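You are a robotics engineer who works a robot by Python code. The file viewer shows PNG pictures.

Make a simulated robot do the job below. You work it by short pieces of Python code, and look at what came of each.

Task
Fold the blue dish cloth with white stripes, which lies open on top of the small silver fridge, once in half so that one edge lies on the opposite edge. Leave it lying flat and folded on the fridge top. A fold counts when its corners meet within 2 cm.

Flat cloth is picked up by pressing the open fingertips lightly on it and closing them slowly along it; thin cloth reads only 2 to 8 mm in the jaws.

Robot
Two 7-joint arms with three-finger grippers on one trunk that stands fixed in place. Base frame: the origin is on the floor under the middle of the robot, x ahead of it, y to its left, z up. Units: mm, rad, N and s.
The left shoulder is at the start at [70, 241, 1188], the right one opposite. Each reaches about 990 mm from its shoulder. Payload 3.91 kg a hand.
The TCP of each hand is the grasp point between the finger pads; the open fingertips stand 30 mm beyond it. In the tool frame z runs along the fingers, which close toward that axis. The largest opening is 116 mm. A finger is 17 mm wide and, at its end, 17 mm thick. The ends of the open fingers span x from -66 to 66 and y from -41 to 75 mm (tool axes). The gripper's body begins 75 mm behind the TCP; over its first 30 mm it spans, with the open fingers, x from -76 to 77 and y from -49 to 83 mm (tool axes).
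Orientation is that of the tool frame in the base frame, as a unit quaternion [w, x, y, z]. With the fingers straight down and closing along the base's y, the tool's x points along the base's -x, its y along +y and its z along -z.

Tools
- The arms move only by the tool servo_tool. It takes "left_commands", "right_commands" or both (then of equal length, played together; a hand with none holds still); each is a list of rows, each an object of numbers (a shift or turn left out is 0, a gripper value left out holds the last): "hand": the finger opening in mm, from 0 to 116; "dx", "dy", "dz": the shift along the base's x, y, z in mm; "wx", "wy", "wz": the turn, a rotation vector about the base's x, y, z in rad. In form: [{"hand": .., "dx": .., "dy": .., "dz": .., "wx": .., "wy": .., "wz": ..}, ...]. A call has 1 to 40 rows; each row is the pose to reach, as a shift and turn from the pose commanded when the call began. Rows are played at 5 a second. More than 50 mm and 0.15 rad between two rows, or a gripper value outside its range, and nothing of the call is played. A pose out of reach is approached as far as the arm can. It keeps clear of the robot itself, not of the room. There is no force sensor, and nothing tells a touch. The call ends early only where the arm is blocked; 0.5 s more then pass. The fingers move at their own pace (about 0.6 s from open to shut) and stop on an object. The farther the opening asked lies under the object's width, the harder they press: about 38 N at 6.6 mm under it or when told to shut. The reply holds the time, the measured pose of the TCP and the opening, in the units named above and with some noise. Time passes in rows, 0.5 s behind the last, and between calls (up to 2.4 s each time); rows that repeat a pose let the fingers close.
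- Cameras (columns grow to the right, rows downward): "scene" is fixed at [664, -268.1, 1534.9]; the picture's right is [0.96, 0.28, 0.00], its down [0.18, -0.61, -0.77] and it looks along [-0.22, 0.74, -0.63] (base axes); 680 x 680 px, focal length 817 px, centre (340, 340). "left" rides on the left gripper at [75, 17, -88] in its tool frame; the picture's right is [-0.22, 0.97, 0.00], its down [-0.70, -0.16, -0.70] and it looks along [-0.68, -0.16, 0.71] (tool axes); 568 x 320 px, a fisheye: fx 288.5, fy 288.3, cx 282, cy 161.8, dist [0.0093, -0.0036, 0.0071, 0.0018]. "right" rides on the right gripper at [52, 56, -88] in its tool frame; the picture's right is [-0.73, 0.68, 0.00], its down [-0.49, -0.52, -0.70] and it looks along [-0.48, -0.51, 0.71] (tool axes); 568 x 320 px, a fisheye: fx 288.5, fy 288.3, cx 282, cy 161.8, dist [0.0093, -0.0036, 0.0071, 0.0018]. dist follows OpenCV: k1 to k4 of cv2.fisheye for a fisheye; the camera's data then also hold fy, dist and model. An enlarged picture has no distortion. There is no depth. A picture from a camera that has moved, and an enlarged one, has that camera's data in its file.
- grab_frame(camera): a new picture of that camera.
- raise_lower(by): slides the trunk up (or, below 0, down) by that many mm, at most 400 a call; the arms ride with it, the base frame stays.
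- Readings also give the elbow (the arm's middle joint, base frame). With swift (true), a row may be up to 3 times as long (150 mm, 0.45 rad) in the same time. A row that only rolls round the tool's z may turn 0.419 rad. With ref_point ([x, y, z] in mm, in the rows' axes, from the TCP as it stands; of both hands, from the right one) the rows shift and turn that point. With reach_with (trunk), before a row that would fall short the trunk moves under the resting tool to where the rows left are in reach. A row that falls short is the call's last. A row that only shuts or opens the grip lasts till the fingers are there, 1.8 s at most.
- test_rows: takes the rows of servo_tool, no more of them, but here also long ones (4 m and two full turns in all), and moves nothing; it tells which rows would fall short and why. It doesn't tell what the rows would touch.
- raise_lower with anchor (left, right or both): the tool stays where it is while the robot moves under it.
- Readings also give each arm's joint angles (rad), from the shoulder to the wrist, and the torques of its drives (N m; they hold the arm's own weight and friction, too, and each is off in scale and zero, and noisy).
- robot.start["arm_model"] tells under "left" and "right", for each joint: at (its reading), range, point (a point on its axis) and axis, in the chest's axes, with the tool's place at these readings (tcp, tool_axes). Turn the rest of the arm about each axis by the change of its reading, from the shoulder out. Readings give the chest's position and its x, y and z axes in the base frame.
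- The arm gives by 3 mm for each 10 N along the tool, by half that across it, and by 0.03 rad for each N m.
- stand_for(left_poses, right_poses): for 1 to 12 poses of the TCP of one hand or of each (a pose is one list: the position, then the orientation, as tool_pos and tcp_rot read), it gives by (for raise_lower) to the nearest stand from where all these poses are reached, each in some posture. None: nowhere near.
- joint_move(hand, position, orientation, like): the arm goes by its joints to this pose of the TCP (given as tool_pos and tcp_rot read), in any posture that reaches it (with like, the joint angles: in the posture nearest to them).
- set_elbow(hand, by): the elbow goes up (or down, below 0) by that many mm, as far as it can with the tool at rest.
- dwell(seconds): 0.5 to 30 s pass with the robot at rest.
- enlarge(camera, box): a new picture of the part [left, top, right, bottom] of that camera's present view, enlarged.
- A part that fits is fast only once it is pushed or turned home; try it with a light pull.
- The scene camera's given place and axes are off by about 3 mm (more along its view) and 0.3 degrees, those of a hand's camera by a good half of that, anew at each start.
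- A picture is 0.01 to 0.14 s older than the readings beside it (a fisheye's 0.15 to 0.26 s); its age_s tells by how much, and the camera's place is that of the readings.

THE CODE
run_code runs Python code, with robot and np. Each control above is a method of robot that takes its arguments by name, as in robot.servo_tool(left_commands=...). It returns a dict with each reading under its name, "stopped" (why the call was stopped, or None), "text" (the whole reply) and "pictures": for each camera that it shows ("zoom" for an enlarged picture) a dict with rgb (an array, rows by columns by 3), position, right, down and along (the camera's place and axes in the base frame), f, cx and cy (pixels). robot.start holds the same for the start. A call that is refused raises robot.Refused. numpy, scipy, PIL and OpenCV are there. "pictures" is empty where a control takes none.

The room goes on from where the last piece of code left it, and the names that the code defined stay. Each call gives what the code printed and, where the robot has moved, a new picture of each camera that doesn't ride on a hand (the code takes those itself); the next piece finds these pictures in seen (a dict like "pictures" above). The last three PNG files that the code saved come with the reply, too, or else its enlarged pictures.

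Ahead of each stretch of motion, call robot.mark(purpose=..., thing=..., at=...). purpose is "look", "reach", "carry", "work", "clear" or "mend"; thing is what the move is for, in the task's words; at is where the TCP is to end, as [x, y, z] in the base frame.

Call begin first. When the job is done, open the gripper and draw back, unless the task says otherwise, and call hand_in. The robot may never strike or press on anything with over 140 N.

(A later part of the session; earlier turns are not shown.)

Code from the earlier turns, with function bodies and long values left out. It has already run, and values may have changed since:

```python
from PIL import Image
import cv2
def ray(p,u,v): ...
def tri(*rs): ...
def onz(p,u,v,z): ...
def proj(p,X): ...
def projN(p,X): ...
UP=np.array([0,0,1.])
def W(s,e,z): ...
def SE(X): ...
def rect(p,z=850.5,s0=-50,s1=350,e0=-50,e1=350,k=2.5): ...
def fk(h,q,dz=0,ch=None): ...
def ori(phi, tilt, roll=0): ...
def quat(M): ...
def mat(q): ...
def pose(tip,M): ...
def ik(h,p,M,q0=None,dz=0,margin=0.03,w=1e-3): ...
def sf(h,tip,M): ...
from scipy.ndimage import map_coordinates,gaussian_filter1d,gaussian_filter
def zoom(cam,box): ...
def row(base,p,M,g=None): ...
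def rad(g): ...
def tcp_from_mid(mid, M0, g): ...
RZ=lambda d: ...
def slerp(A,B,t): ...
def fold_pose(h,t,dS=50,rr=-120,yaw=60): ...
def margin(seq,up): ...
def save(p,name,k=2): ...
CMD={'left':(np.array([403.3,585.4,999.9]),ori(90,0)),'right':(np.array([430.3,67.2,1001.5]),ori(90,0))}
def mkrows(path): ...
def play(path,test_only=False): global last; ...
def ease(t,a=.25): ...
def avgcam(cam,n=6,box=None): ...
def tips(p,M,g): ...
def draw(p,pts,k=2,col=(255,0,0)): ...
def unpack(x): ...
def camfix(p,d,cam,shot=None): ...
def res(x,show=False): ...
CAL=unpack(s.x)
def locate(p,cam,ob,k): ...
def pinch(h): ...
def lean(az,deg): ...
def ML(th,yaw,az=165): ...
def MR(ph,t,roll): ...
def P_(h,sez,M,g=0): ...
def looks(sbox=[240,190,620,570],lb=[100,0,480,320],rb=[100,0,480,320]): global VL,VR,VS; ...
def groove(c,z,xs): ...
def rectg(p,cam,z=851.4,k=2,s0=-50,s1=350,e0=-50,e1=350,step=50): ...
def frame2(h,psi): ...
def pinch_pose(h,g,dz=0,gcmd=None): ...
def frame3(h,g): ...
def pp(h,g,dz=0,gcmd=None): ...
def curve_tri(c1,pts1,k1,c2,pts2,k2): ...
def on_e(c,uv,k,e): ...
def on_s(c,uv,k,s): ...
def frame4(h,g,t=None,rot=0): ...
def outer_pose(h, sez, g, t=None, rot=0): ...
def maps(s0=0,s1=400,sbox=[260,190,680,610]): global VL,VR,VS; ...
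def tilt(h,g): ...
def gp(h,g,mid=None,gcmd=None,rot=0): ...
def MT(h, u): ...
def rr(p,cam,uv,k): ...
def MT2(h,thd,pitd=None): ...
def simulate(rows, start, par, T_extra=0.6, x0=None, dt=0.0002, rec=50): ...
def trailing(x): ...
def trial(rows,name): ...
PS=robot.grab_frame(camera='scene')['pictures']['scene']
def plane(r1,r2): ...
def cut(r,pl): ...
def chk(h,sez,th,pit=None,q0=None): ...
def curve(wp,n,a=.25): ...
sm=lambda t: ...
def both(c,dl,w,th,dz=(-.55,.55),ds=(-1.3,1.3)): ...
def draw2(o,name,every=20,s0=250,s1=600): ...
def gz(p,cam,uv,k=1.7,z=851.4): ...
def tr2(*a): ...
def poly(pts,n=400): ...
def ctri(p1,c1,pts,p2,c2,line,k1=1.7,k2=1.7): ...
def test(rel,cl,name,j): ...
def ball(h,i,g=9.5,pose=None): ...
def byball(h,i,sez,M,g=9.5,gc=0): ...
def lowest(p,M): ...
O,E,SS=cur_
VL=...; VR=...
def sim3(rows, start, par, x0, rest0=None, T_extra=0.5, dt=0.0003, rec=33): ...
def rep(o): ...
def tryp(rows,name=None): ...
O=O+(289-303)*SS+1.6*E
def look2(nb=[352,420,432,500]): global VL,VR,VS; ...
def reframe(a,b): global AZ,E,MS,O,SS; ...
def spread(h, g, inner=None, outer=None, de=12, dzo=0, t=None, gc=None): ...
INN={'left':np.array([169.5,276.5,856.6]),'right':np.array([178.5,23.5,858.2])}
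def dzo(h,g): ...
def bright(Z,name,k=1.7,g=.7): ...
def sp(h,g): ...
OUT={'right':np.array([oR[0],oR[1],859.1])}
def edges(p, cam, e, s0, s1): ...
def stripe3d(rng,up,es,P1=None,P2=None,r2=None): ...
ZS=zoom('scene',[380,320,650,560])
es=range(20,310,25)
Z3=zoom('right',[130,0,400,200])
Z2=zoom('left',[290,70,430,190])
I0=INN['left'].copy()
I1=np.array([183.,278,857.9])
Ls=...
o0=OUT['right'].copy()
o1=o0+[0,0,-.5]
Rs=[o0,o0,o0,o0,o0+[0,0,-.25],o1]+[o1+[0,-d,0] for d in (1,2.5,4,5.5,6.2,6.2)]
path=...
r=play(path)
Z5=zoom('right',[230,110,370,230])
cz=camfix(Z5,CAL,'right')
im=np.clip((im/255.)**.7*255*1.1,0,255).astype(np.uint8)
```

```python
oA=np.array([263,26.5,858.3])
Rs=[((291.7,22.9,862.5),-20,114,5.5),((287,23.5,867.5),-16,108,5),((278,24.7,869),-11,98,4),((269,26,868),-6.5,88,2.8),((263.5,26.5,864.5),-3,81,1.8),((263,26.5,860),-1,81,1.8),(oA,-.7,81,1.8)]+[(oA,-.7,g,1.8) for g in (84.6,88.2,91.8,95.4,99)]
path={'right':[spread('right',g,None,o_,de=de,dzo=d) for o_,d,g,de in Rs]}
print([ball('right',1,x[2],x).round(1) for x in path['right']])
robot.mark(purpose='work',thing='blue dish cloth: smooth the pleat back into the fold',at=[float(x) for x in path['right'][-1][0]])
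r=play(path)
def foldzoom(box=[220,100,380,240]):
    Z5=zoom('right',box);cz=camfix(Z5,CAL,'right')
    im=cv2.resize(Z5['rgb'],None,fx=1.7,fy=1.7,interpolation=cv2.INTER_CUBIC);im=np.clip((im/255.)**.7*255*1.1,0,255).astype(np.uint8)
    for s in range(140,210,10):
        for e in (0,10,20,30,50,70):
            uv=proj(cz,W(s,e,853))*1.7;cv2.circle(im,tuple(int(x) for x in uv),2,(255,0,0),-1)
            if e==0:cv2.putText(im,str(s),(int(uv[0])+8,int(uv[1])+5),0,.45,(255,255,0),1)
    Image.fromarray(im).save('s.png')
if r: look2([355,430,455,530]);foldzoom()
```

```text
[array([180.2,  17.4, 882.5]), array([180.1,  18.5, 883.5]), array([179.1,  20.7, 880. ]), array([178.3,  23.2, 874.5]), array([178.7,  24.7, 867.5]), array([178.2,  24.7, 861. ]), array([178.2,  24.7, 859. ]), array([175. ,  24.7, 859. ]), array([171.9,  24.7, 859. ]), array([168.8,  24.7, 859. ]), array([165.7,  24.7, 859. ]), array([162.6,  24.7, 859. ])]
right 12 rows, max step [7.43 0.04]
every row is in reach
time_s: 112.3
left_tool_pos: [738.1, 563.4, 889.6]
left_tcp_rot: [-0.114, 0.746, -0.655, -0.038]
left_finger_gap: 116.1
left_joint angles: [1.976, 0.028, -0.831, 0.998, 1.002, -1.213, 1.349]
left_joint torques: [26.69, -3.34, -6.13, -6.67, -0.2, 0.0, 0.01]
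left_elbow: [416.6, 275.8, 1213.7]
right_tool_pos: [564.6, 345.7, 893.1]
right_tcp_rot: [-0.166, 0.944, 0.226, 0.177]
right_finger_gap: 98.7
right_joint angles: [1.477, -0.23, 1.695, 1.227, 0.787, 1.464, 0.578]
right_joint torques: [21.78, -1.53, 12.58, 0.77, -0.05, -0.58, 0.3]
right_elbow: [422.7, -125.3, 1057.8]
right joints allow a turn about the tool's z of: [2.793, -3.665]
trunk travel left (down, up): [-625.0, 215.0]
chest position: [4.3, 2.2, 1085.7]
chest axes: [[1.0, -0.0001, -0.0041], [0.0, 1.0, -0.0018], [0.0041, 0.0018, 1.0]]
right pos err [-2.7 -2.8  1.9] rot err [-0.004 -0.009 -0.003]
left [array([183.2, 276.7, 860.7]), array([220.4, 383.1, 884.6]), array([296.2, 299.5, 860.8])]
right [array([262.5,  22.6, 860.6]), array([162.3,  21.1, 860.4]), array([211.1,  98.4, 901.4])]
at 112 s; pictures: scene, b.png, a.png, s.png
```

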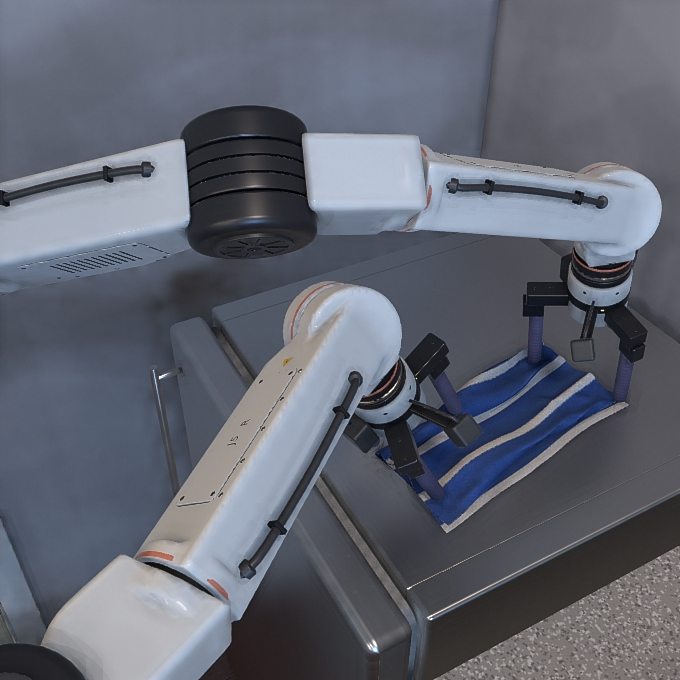

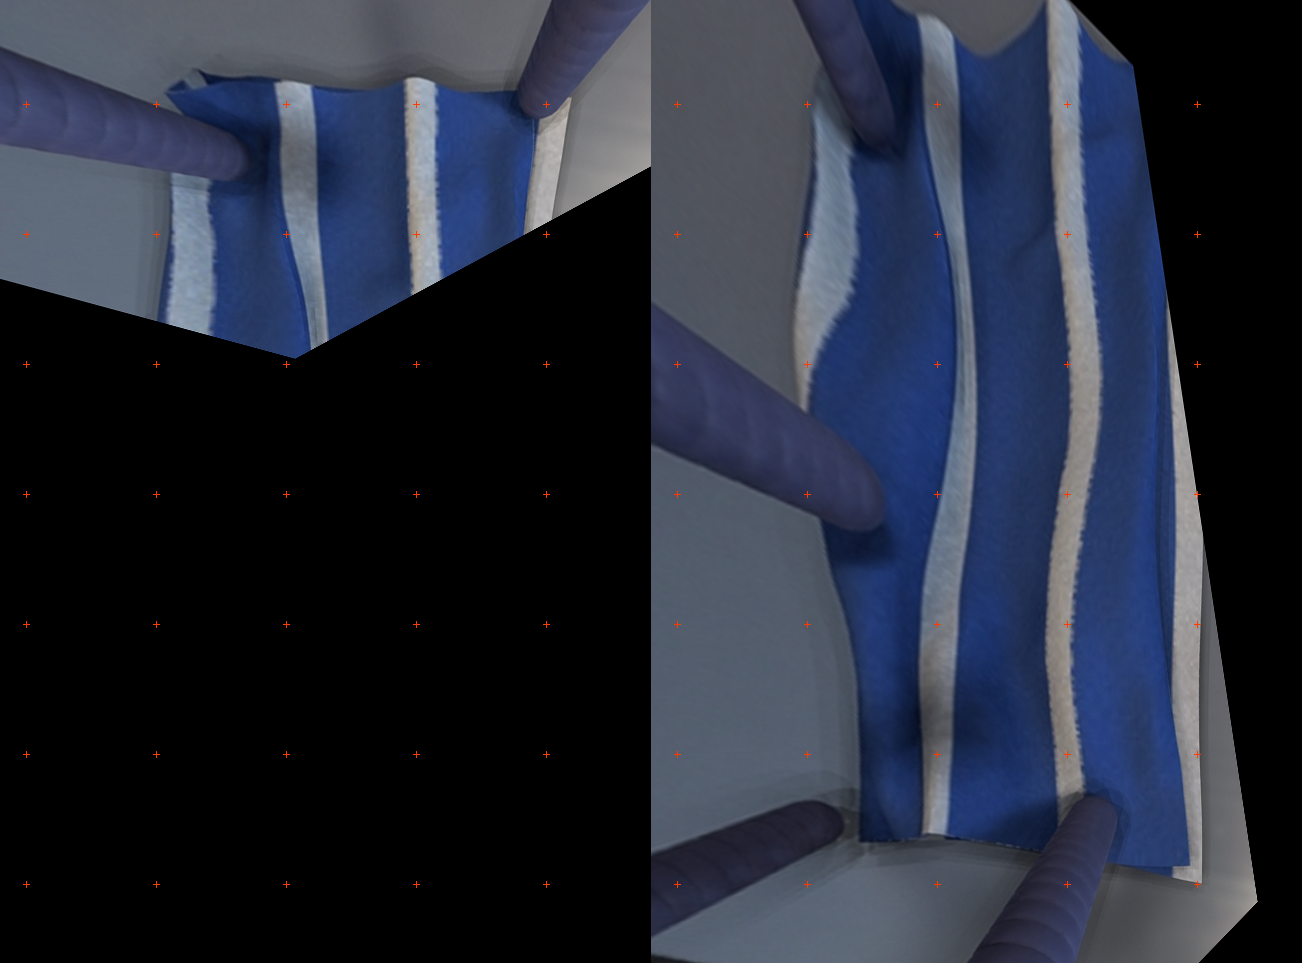

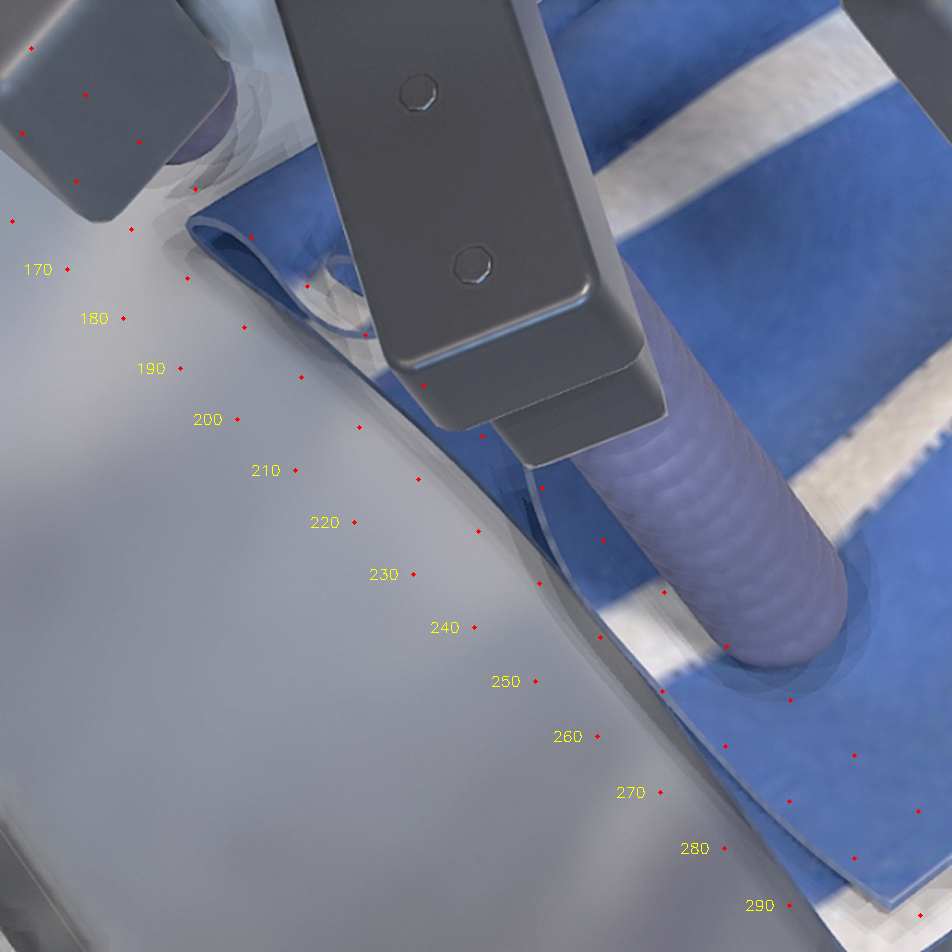

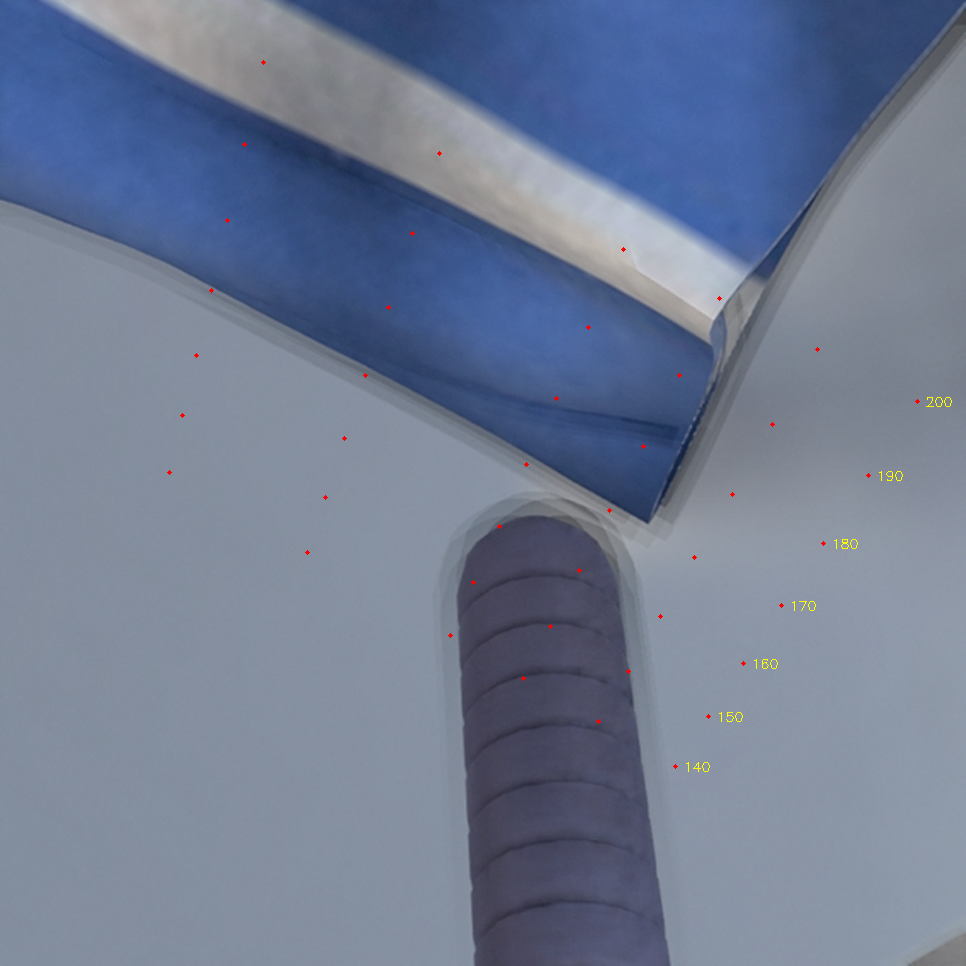

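```python
def stroke(si,zi,ei,t,o_=None):
    o_=oA if o_ is None else o_
    D=np.linalg.norm(np.array([si,ei,zi])-o_);g=2*(D/3**.5-8.5)
    return spread('right',g,None,o_,de=o_[1]-ei,dzo=o_[2]-zi,t=t)
S_=[(166,863,26,29),(171,865.3,28,31),(178,865.3,30,33.5),(186,863.5,31,36),(194,862.3,31,38),(201,862,31,40),(207,862,31,41),(211,862.5,31,41)]
path={'right':[stroke(*x) for x in S_]}
print([(ball('right',1,x[2],x).round(1),round(x[2],1)) for x in path['right']],ball('right',2,path['right'][-1][2],path['right'][-1]),lowest(*path['right'][-1][:2]))
r=play(path)
if r: look2([355,430,455,530]);foldzoom([180,50,400,240])
```

```text
[(array([166.,  26., 863.]), np.float64(95.1)), (array([171. ,  28. , 865.3]), np.float64(89.6)), (array([178. ,  30. , 865.3]), np.float64(81.6)), (array([186. ,  31. , 863.5]), np.float64(72.3)), (array([194. ,  31. , 862.3]), np.float64(63.0)), (array([201.,  31., 862.]), np.float64(54.9)), (array([207.,  31., 862.]), np.float64(48.0)), (array([211. ,  31. , 862.5]), np.float64(43.5))] [242.3267914   62.84775879 889.81743767] 904.0863188736259
right 8 rows, max step [4.885 0.05 ]
every row is in reach
time_s: 114.1
left_tool_pos: [738.1, 563.4, 889.7]
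left_tcp_rot: [-0.114, 0.747, -0.654, -0.038]
left_finger_gap: 116.1
left_joint angles: [1.976, 0.03, -0.831, 0.998, 1.002, -1.211, 1.351]
left_joint torques: [26.59, -3.04, -6.36, -6.72, -0.17, -0.09, -0.02]
left_elbow: [416.6, 275.8, 1213.7]
right_tool_pos: [578.6, 319.7, 887.8]
right_tcp_rot: [-0.252, 0.923, 0.16, 0.241]
right_finger_gap: 41.8
right_joint angles: [1.351, -0.058, 1.73, 1.47, 0.602, 1.29, 0.852]
right_joint torques: [20.68, -2.01, 11.39, 1.5, -0.33, -0.27, 0.22]
right_elbow: [427.0, -186.3, 1011.5]
right joints allow a turn about the tool's z of: [2.618, -4.363]
trunk travel left (down, up): [-625.0, 215.0]
chest position: [4.3, 1.8, 1085.8]
chest axes: [[1.0, 0.0, -0.0041], [0.0, 1.0, -0.0014], [0.0041, 0.0014, 1.0]]
right pos err [-2.  -1.7  1.3] rot err [-0.004 -0.006  0.003]
left [array([183.3, 276.6, 860.8]), array([220.3, 383.1, 884.7]), array([296.2, 299.7, 861. ])]
right [array([261.9,  24.4, 860.1]), array([211.3,  28.7, 863.9]), array([241.5,  59.7, 890.6])]
at 114 s; pictures: scene, b.png, a.png, s.png
```

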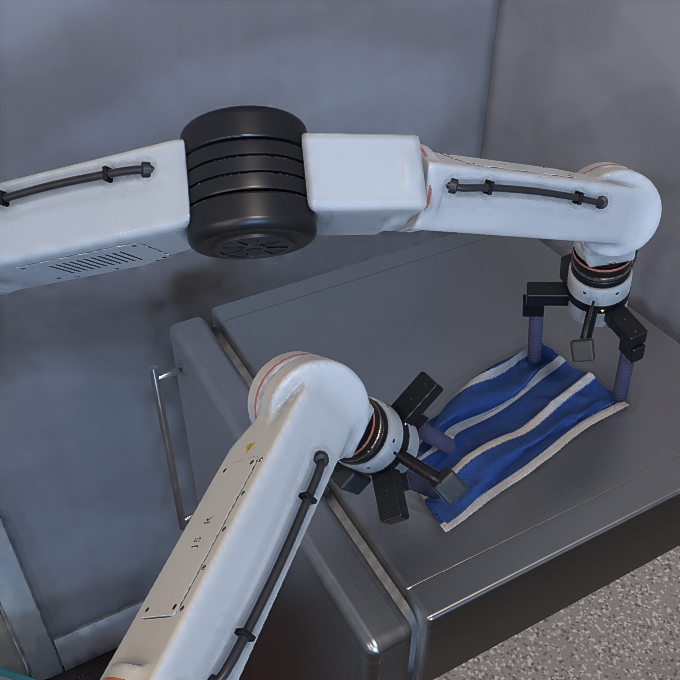

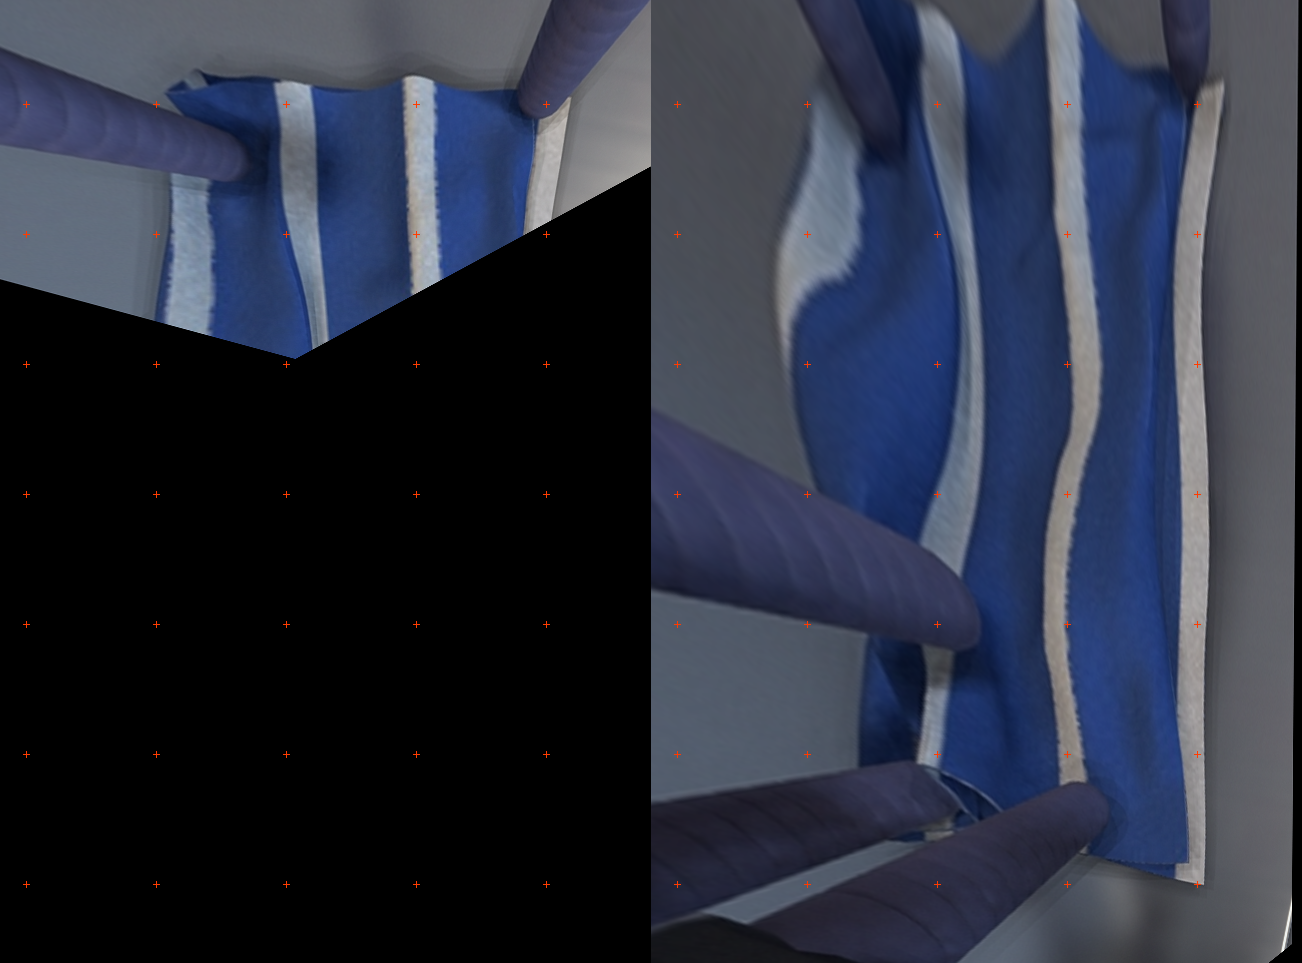

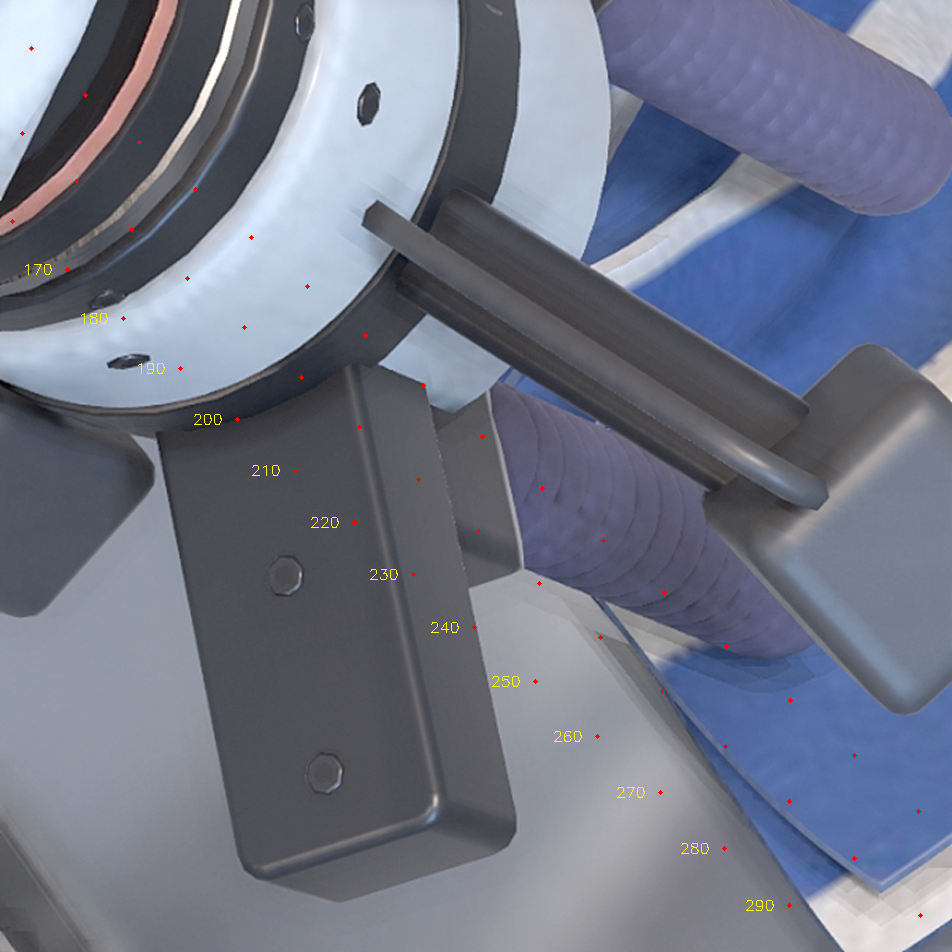

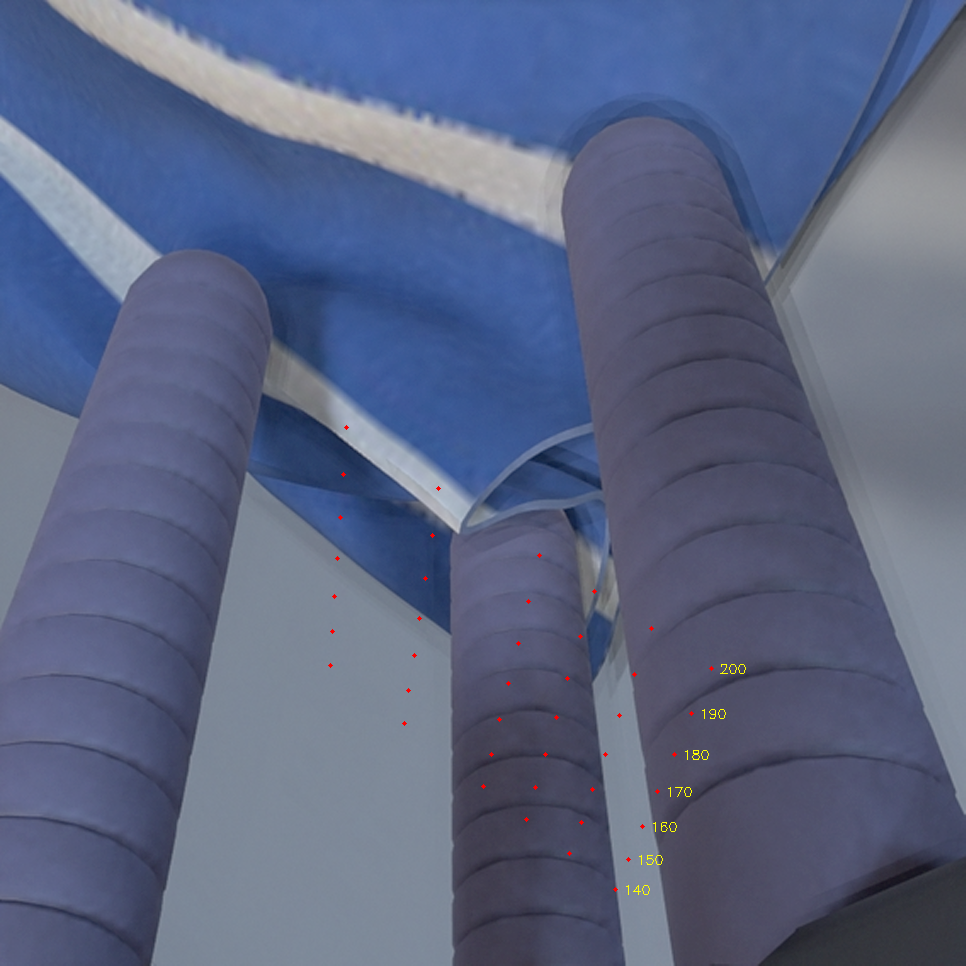

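```python
S_=[(208,860.8,31,41),(205,859,31,41)]+[(s,858.9,31,t) for s,t in zip(np.linspace(201.5,170,10),np.linspace(41,33,10))]
path={'right':[stroke(*x) for x in S_]}
print([round(x[2],1) for x in path['right']])
r=play(path)
if r: look2([355,430,455,530]);foldzoom([200,80,400,250])
```

```text
[np.float64(46.8), np.float64(50.2), np.float64(54.2), np.float64(58.2), np.float64(62.3), np.float64(66.3), np.float64(70.3), np.float64(74.4), np.float64(78.4), np.float64(82.4), np.float64(86.5), np.float64(90.5)]
right 12 rows, max step [2.433 0.035]
every row is in reach
time_s: 116.9
left_tool_pos: [738.1, 563.5, 889.6]
left_tcp_rot: [-0.114, 0.747, -0.654, -0.038]
left_finger_gap: 116.1
left_joint angles: [1.976, 0.03, -0.831, 0.998, 1.002, -1.213, 1.351]
left_joint torques: [26.81, -3.78, -6.16, -6.87, -0.2, -0.1, -0.06]
left_elbow: [416.6, 275.8, 1213.7]
right_tool_pos: [568.8, 342.0, 892.8]
right_tcp_rot: [-0.191, 0.939, 0.19, 0.213]
right_finger_gap: 90.0
right_joint angles: [1.445, -0.182, 1.695, 1.321, 0.695, 1.407, 0.73]
right_joint torques: [21.39, -2.54, 12.05, 1.19, 0.02, -0.36, 0.25]
right_elbow: [427.0, -142.5, 1045.5]
right joints allow a turn about the tool's z of: [2.618, -3.84]
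trunk travel left (down, up): [-625.0, 215.0]
chest position: [4.3, 2.0, 1085.7]
chest axes: [[1.0, -0.0001, -0.0041], [0.0001, 1.0, -0.0016], [0.0041, 0.0016, 1.0]]
right pos err [-1.4 -2.7  1.5] rot err [ 0.002 -0.005 -0.005]
left [array([183.2, 276.7, 860.7]), array([220.2, 383.2, 884.6]), array([296.1, 299.8, 860.9])]
right [array([263.2,  23.5, 860. ]), array([170.7,  28.5, 860.3]), array([220.7,  93. , 904.2])]
at 118 s; pictures: scene, b.png, a.png, s.png
```

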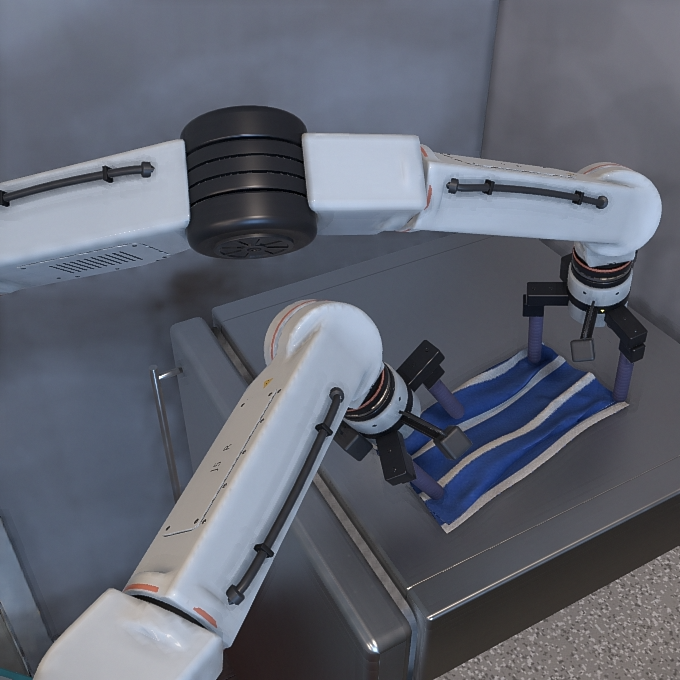

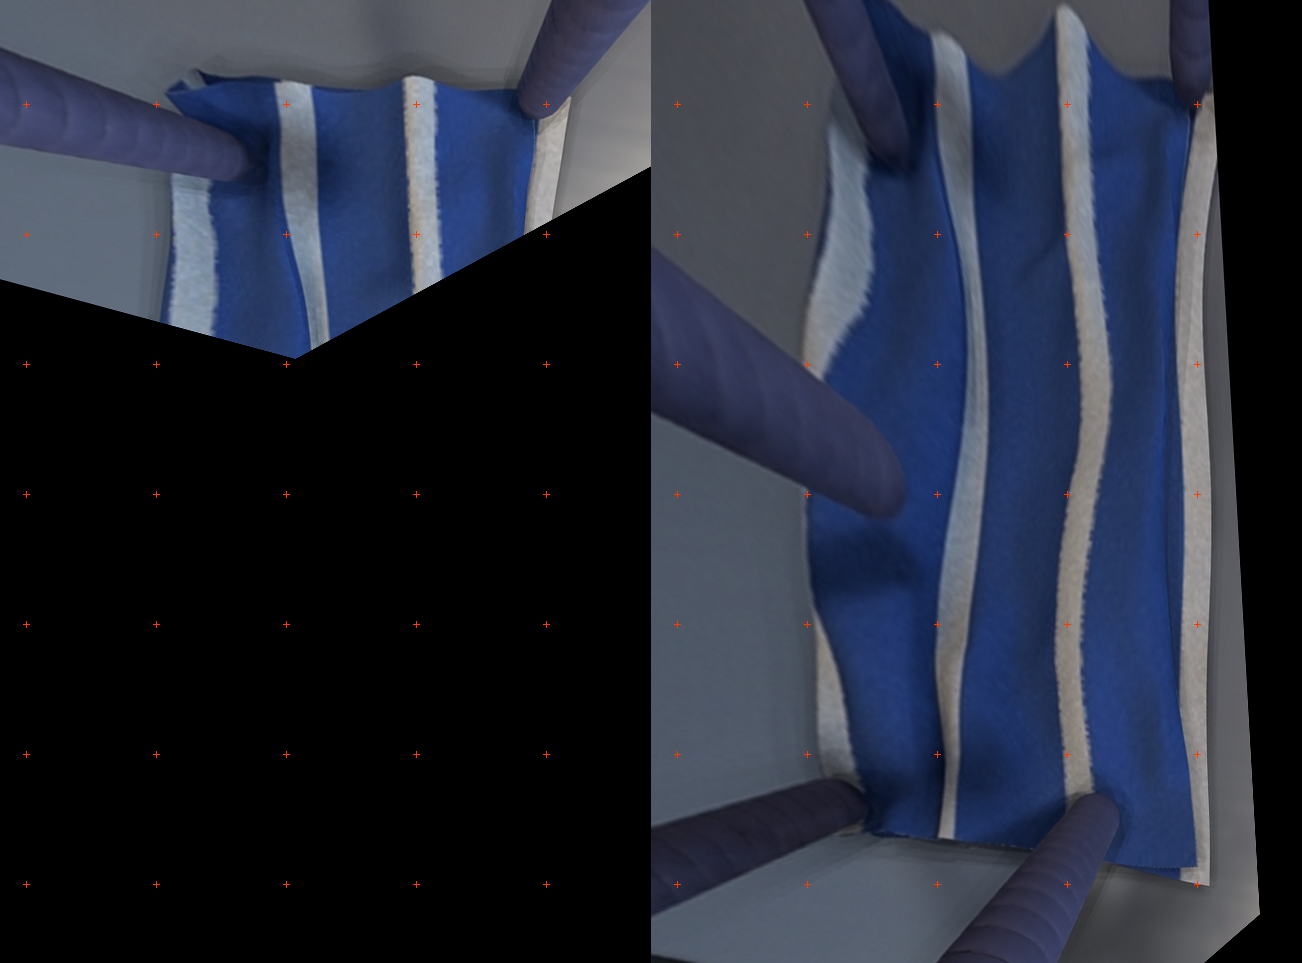

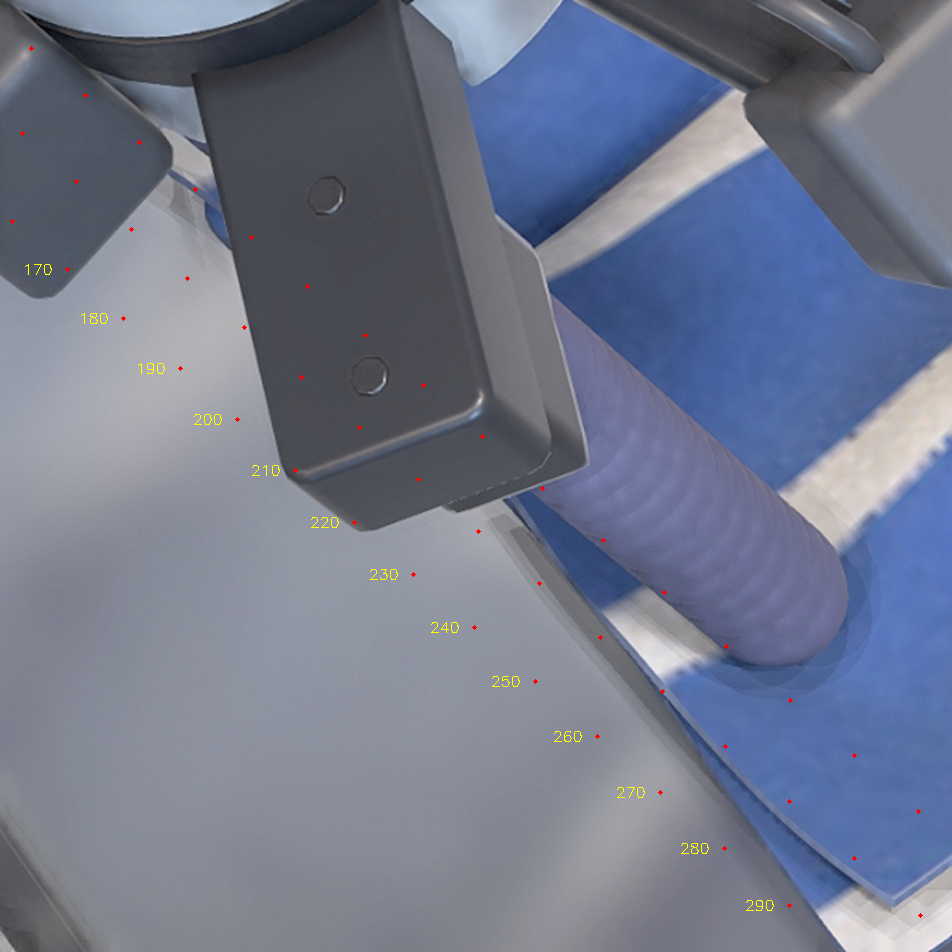

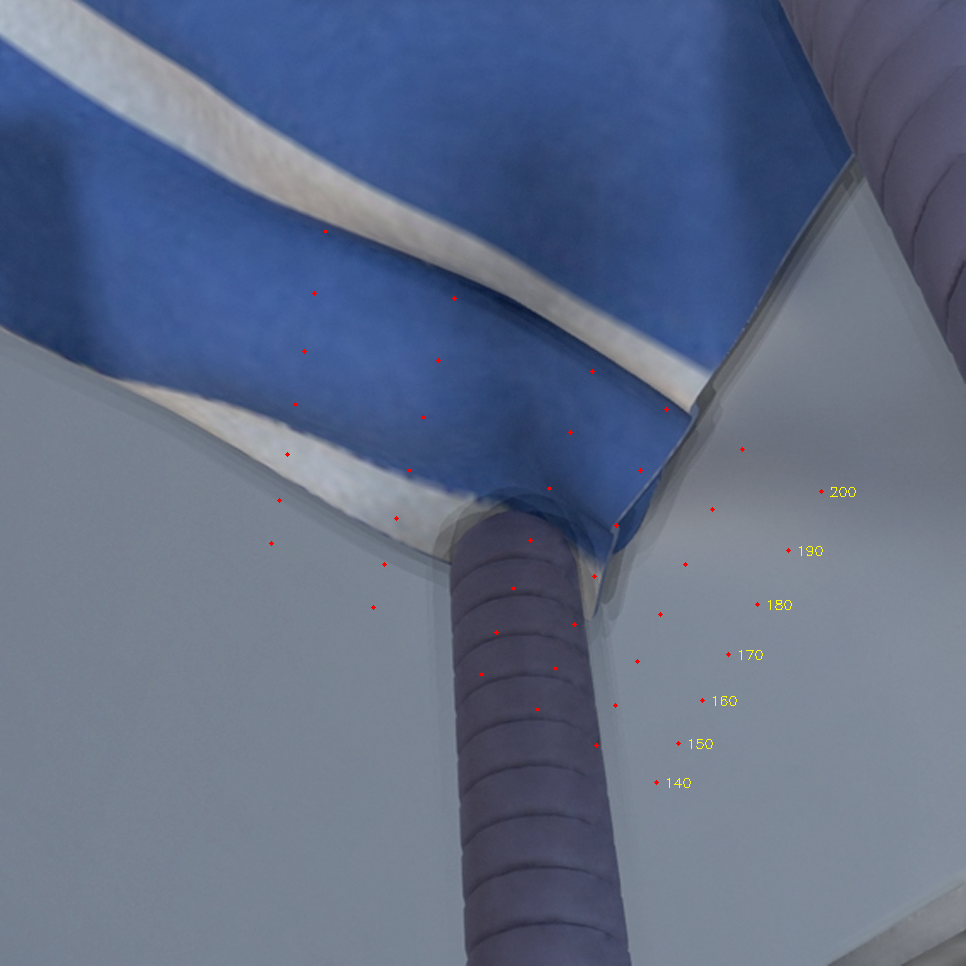

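```python
print({k:robot.start[k] for k in robot.start if 'tool_pos' in k or 'tcp_rot' in k})
p0,M0_=CMD['right']
PE=np.array([440,110,1030.])
for X in (PE,PE-120*M0_[:,2],PE-224*M0_[:,2]): print(X.round(),proj(PS,X).round())
print([proj(PS,W(s,e,851)).round() for s,e in ((150,10),(303,0),(150,310),(310,304))])
C,f=curve([p0,p0+[0,0,22],p0+[-12,-22,62],p0+[-60,-115,118],PE],11,.3)
pathR=[(c,M0_,min(116,90.5+26*sm((t-.1)/.5)) if t>.15 else 90.5) for c,t in zip(C,f)]
i0=INN['left'];
CL,fl=curve([i0,i0+[0,0,14],i0+[-1,-14,30],i0+[-3,-55,38],(178,186,896)],11,.3)
pathL=[spread('left',116,c,de=23.2+(4-23.2)*sm((t-.15)/.85),dzo=-.3,t=14+10*sm((t-.15)/.85)) for c,t in zip(CL,fl)]
print([ball('left',i,116,pathL[-1]).round() for i in range(3)],[round(x[2]) for x in pathR])
path={'left':pathL,'right':pathR};play(path,True)
```

```text
{'left_tool_pos': [403.5, 585.7, 1099.4], 'left_tcp_rot': [0.0, 0.001, 1.0, -0.001], 'right_tool_pos': [430.1, 67.5, 1101.1], 'right_tcp_rot': [-0.001, 0.0, 1.0, 0.0]}
[ 440.  110. 1030.] [205. 491.]
[ 401.   57. 1131.] [105. 439.]
[ 368.   12. 1218.] [-13. 377.]
[array([356., 443.]), array([445., 532.]), array([529., 338.]), array([628., 404.])]
[array([178., 186., 896.]), array([232., 279., 936.]), array([293., 190., 896.])] [90, 90, 92, 100, 110, 116, 116, 116, 116, 116, 116]
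left 11 rows, max step [18.287  0.054]
right 11 rows, max step [42.912  0.   ]
every row is in reach
at 118 s; pictures: scene
```

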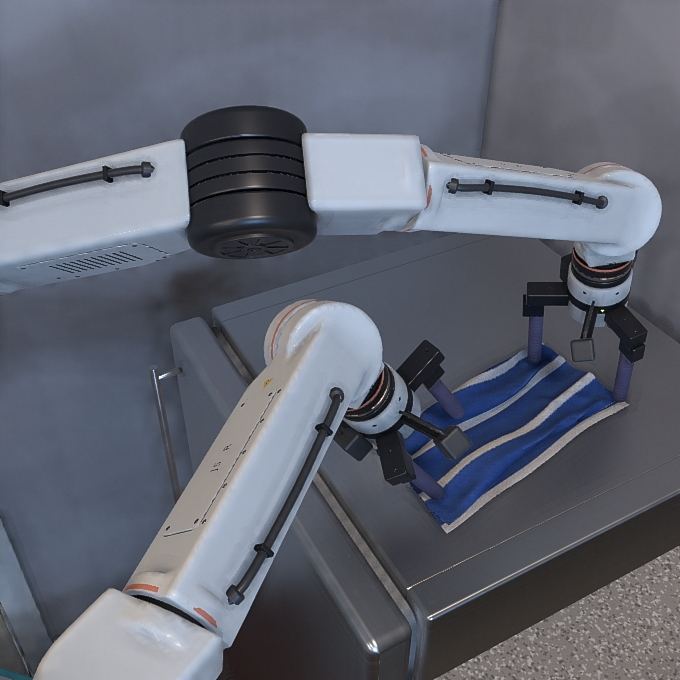

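```python
gR=[90.5,90.5,90.5,100,110]+[116]*6
pathR=[(c,M0_,g) for c,g in zip(C,gR)]
pathL=[spread('left',116,c,de=23.2+(4-23.2)*sm((t-.15)/.85),dzo=-.3,t=14+6*sm((t-.15)/.85)) for c,t in zip(CL,fl)]
robot.mark(purpose='clear',thing='blue dish cloth: right hand lets go, left moves on to the middle of the upper edge',at=[float(x) for x in PE])
r=play({'left':pathL,'right':pathR})
if r:
    VS=zoom('scene',[335,290,655,610]);save(VS,'s.png',1.7)
    VL=zoom('left',[40,0,528,320]);VR=zoom('right',[120,0,440,240]);bright(VL,'zl.png',1.7);bright(VR,'zr.png',1.7)
```

```text
left 11 rows, max step [17.746  0.044]
right 11 rows, max step [42.912  0.   ]
every row is in reach
time_s: 120.2
left_tool_pos: [680.2, 475.8, 928.6]
left_tcp_rot: [0.166, -0.683, 0.71, 0.043]
left_finger_gap: 116.1
left_joint angles: [2.246, -0.253, -0.738, 1.529, 0.929, -0.897, 1.037]
left_joint torques: [25.06, -2.94, -8.14, -8.33, 0.02, 0.14, 0.02]
left_elbow: [369.0, 170.7, 1298.6]
right_tool_pos: [437.0, 109.2, 1030.0]
right_tcp_rot: [-0.189, 0.94, 0.19, 0.21]
right_finger_gap: 116.1
right_joint angles: [1.663, 0.428, 1.861, 2.192, 0.883, 1.689, 0.88]
right_joint torques: [20.09, -0.17, 12.47, -3.31, -0.5, -0.64, 0.17]
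right_elbow: [416.5, -366.6, 1127.4]
left joints allow a turn about the tool's z of: [5.411, -1.571]
right joints allow a turn about the tool's z of: [3.142, -4.014]
trunk travel left (down, up): [-625.0, 215.0]
chest position: [5.3, -0.2, 1088.4]
chest axes: [[1.0, 0.0, -0.0043], [0.0, 1.0, -0.0007], [0.0043, 0.0007, 1.0]]
left pos err [-0.9 -2.   1.2] rot err [-0.003  0.003 -0.003]
right pos err [-3.  -0.8  0. ] rot err [-0.003  0.001 -0.005]
at 120 s; pictures: scene, s.png, zl.png, zr.png
```

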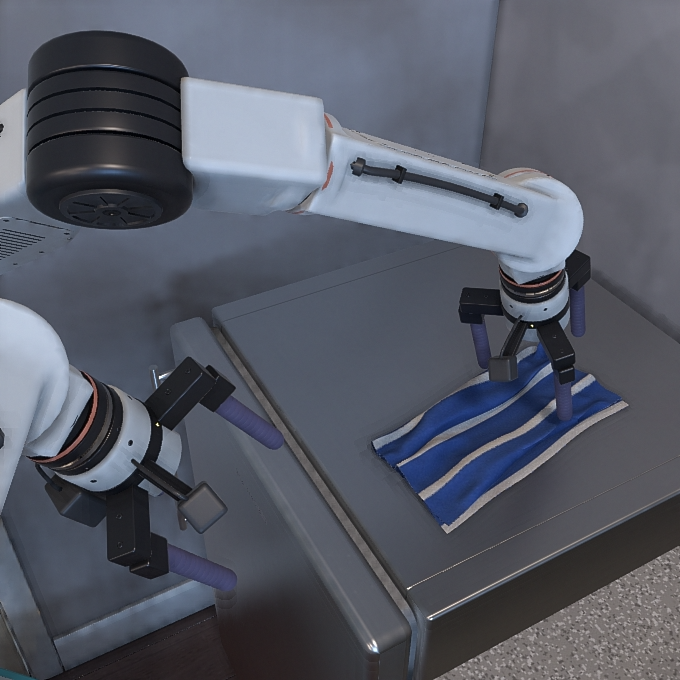

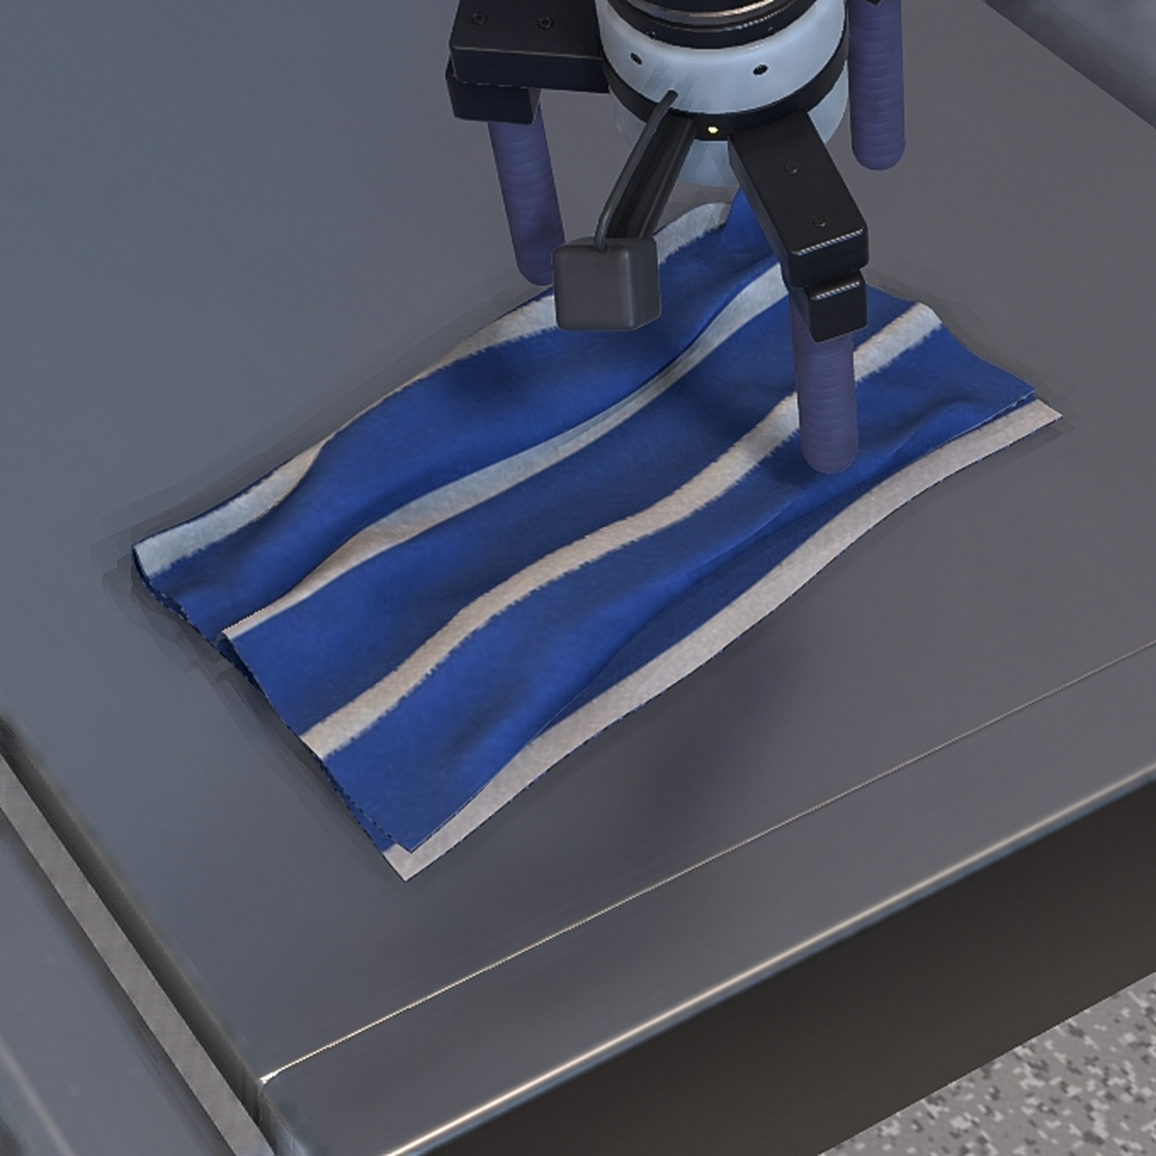

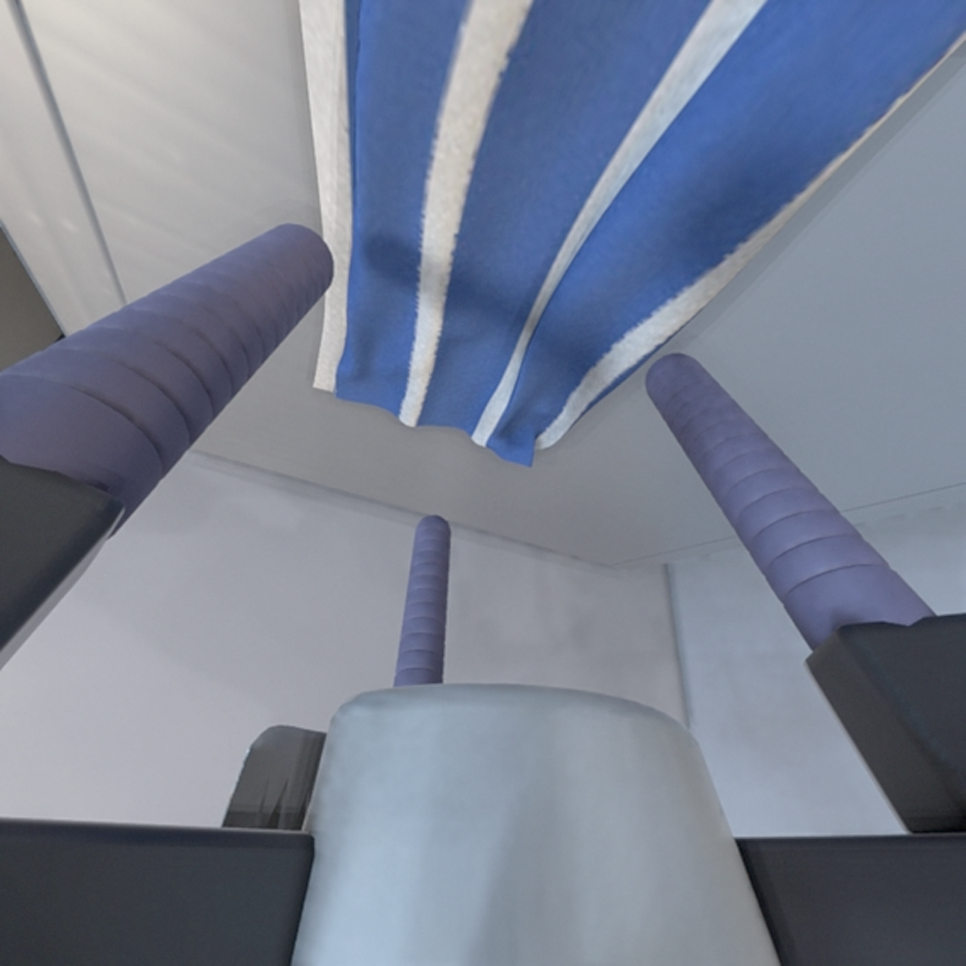

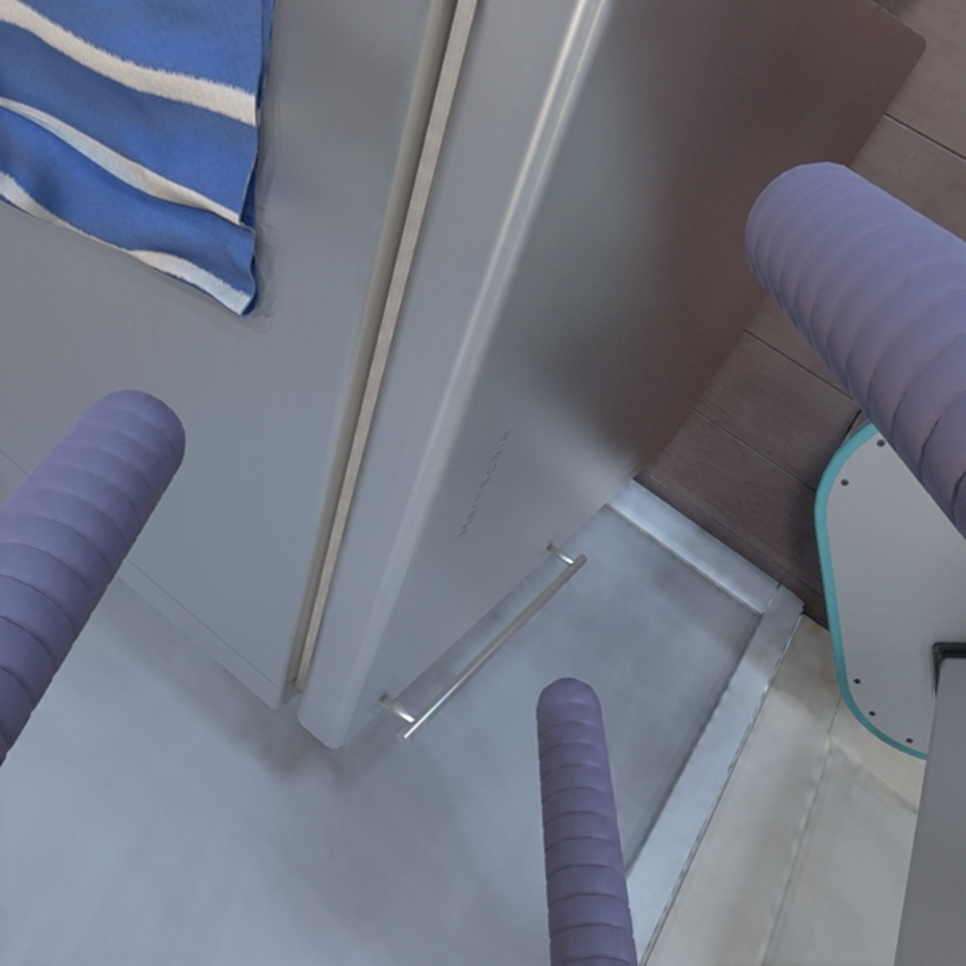

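```python
print('A',gz(VS,'scene',(405,882)),'D',gz(VS,'scene',(413,852),z=853.5))
print('B',tr2(('s',(1062,416)),('l',(313,387))),'C',tr2(('s',(1035,393)),('l',(335,398))))
print('far 252 crest',tr2(('s',(918,303)),('l',(416,427))),tr2(('s',(942,324)),('l',(399,418))))
print('near 202 crest',tr2(('s',(222,633)),('r',(237,223))),'near fold',tr2(('s',(134,546)),('r',(243,314))),'near 263',tr2(('s',(324,759)),('r',(255,95))))
es=range(110,310,20)
print('263',stripe3d((250,275),False,es,(VL,'left'),(VS,'scene'),(232,270)))
print('252',stripe3d((238,265),True,es,(VL,'left'),(VS,'scene'),(222,260)))
print('213',stripe3d((195,225),False,es,(VL,'left'),(VS,'scene'),(180,222)))
print('202',stripe3d((180,215),True,es,(VL,'left'),(VS,'scene'),(172,212)))
print('162',stripe3d((140,180),False,es,(VL,'left'),(VS,'scene'),(130,180)))
print(SE(camfix(VL,CAL,'left')['position']).round())
Image.fromarray(np.hstack([rectg(VL,'left',s0=110,s1=340,e0=-30,e1=340,k=2.6),rectg(VS,'scene',s0=110,s1=340,e0=-30,e1=340,k=2.6)])).save('b.png')
Z4=zoom('scene',[480,390,590,500]);bright(Z4,'a.png')
```

```text
A [ 3.040e+02 -8.000e-01  8.514e+02] D [299.1   7.1 853.5]
B (array([310.4, 300.9, 852.9]), [0.5, 0.5]) C (array([298.2, 303. , 854.1]), [0.2, 0.2])
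far 252 crest (array([249.8, 301.5, 861.1]), [0.4, 0.4]) (array([260.4, 301.3, 858.5]), [0.8, 0.8])
near 202 crest (array([211.8,  12.8, 867. ]), [0.1, 0.1]) near fold (array([166.9,  17.6, 863.4]), [1.1, 1.1]) near 263 (array([260.9,   8.6, 857.1]), [0.3, 0.3])
263 [[267.0, 146.0, 866.0], [268.0, 164.0, 865.0], [268.0, 183.0, 864.0], [266.0, 201.0, 864.0], [263.0, 221.0, 862.0], [262.0, 228.0, 873.0], [261.0, 227.0, 889.0], [261.0, 244.0, 887.0]]
252 [[255.0, 147.0, 864.0], [256.0, 165.0, 863.0], [256.0, 184.0, 863.0], [254.0, 202.0, 863.0], [252.0, 220.0, 863.0], [252.0, 231.0, 870.0], [251.0, 250.0, 868.0], [250.0, 276.0, 862.0]]
213 [[218.0, 129.0, 856.0], [220.0, 148.0, 857.0], [222.0, 167.0, 858.0], [222.0, 186.0, 858.0], [220.0, 206.0, 857.0], [219.0, 224.0, 858.0], [218.0, 242.0, 860.0], [219.0, 256.0, 863.0], [221.0, 264.0, 872.0]]
202 [[211.0, 129.0, 863.0], [214.0, 147.0, 862.0], [218.0, 165.0, 865.0], [219.0, 200.0, 865.0], [217.0, 219.0, 864.0], [215.0, 234.0, 867.0], [212.0, 249.0, 869.0], [212.0, 263.0, 872.0]]
162 [[193.0, 139.0, 893.0], [195.0, 153.0, 892.0], [197.0, 169.0, 889.0], [176.0, 183.0, 889.0], [176.0, 210.0, 851.0], [200.0, 223.0, 892.0]]
[261. 113. 988.]
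at 120 s; pictures: b.png, a.png
```

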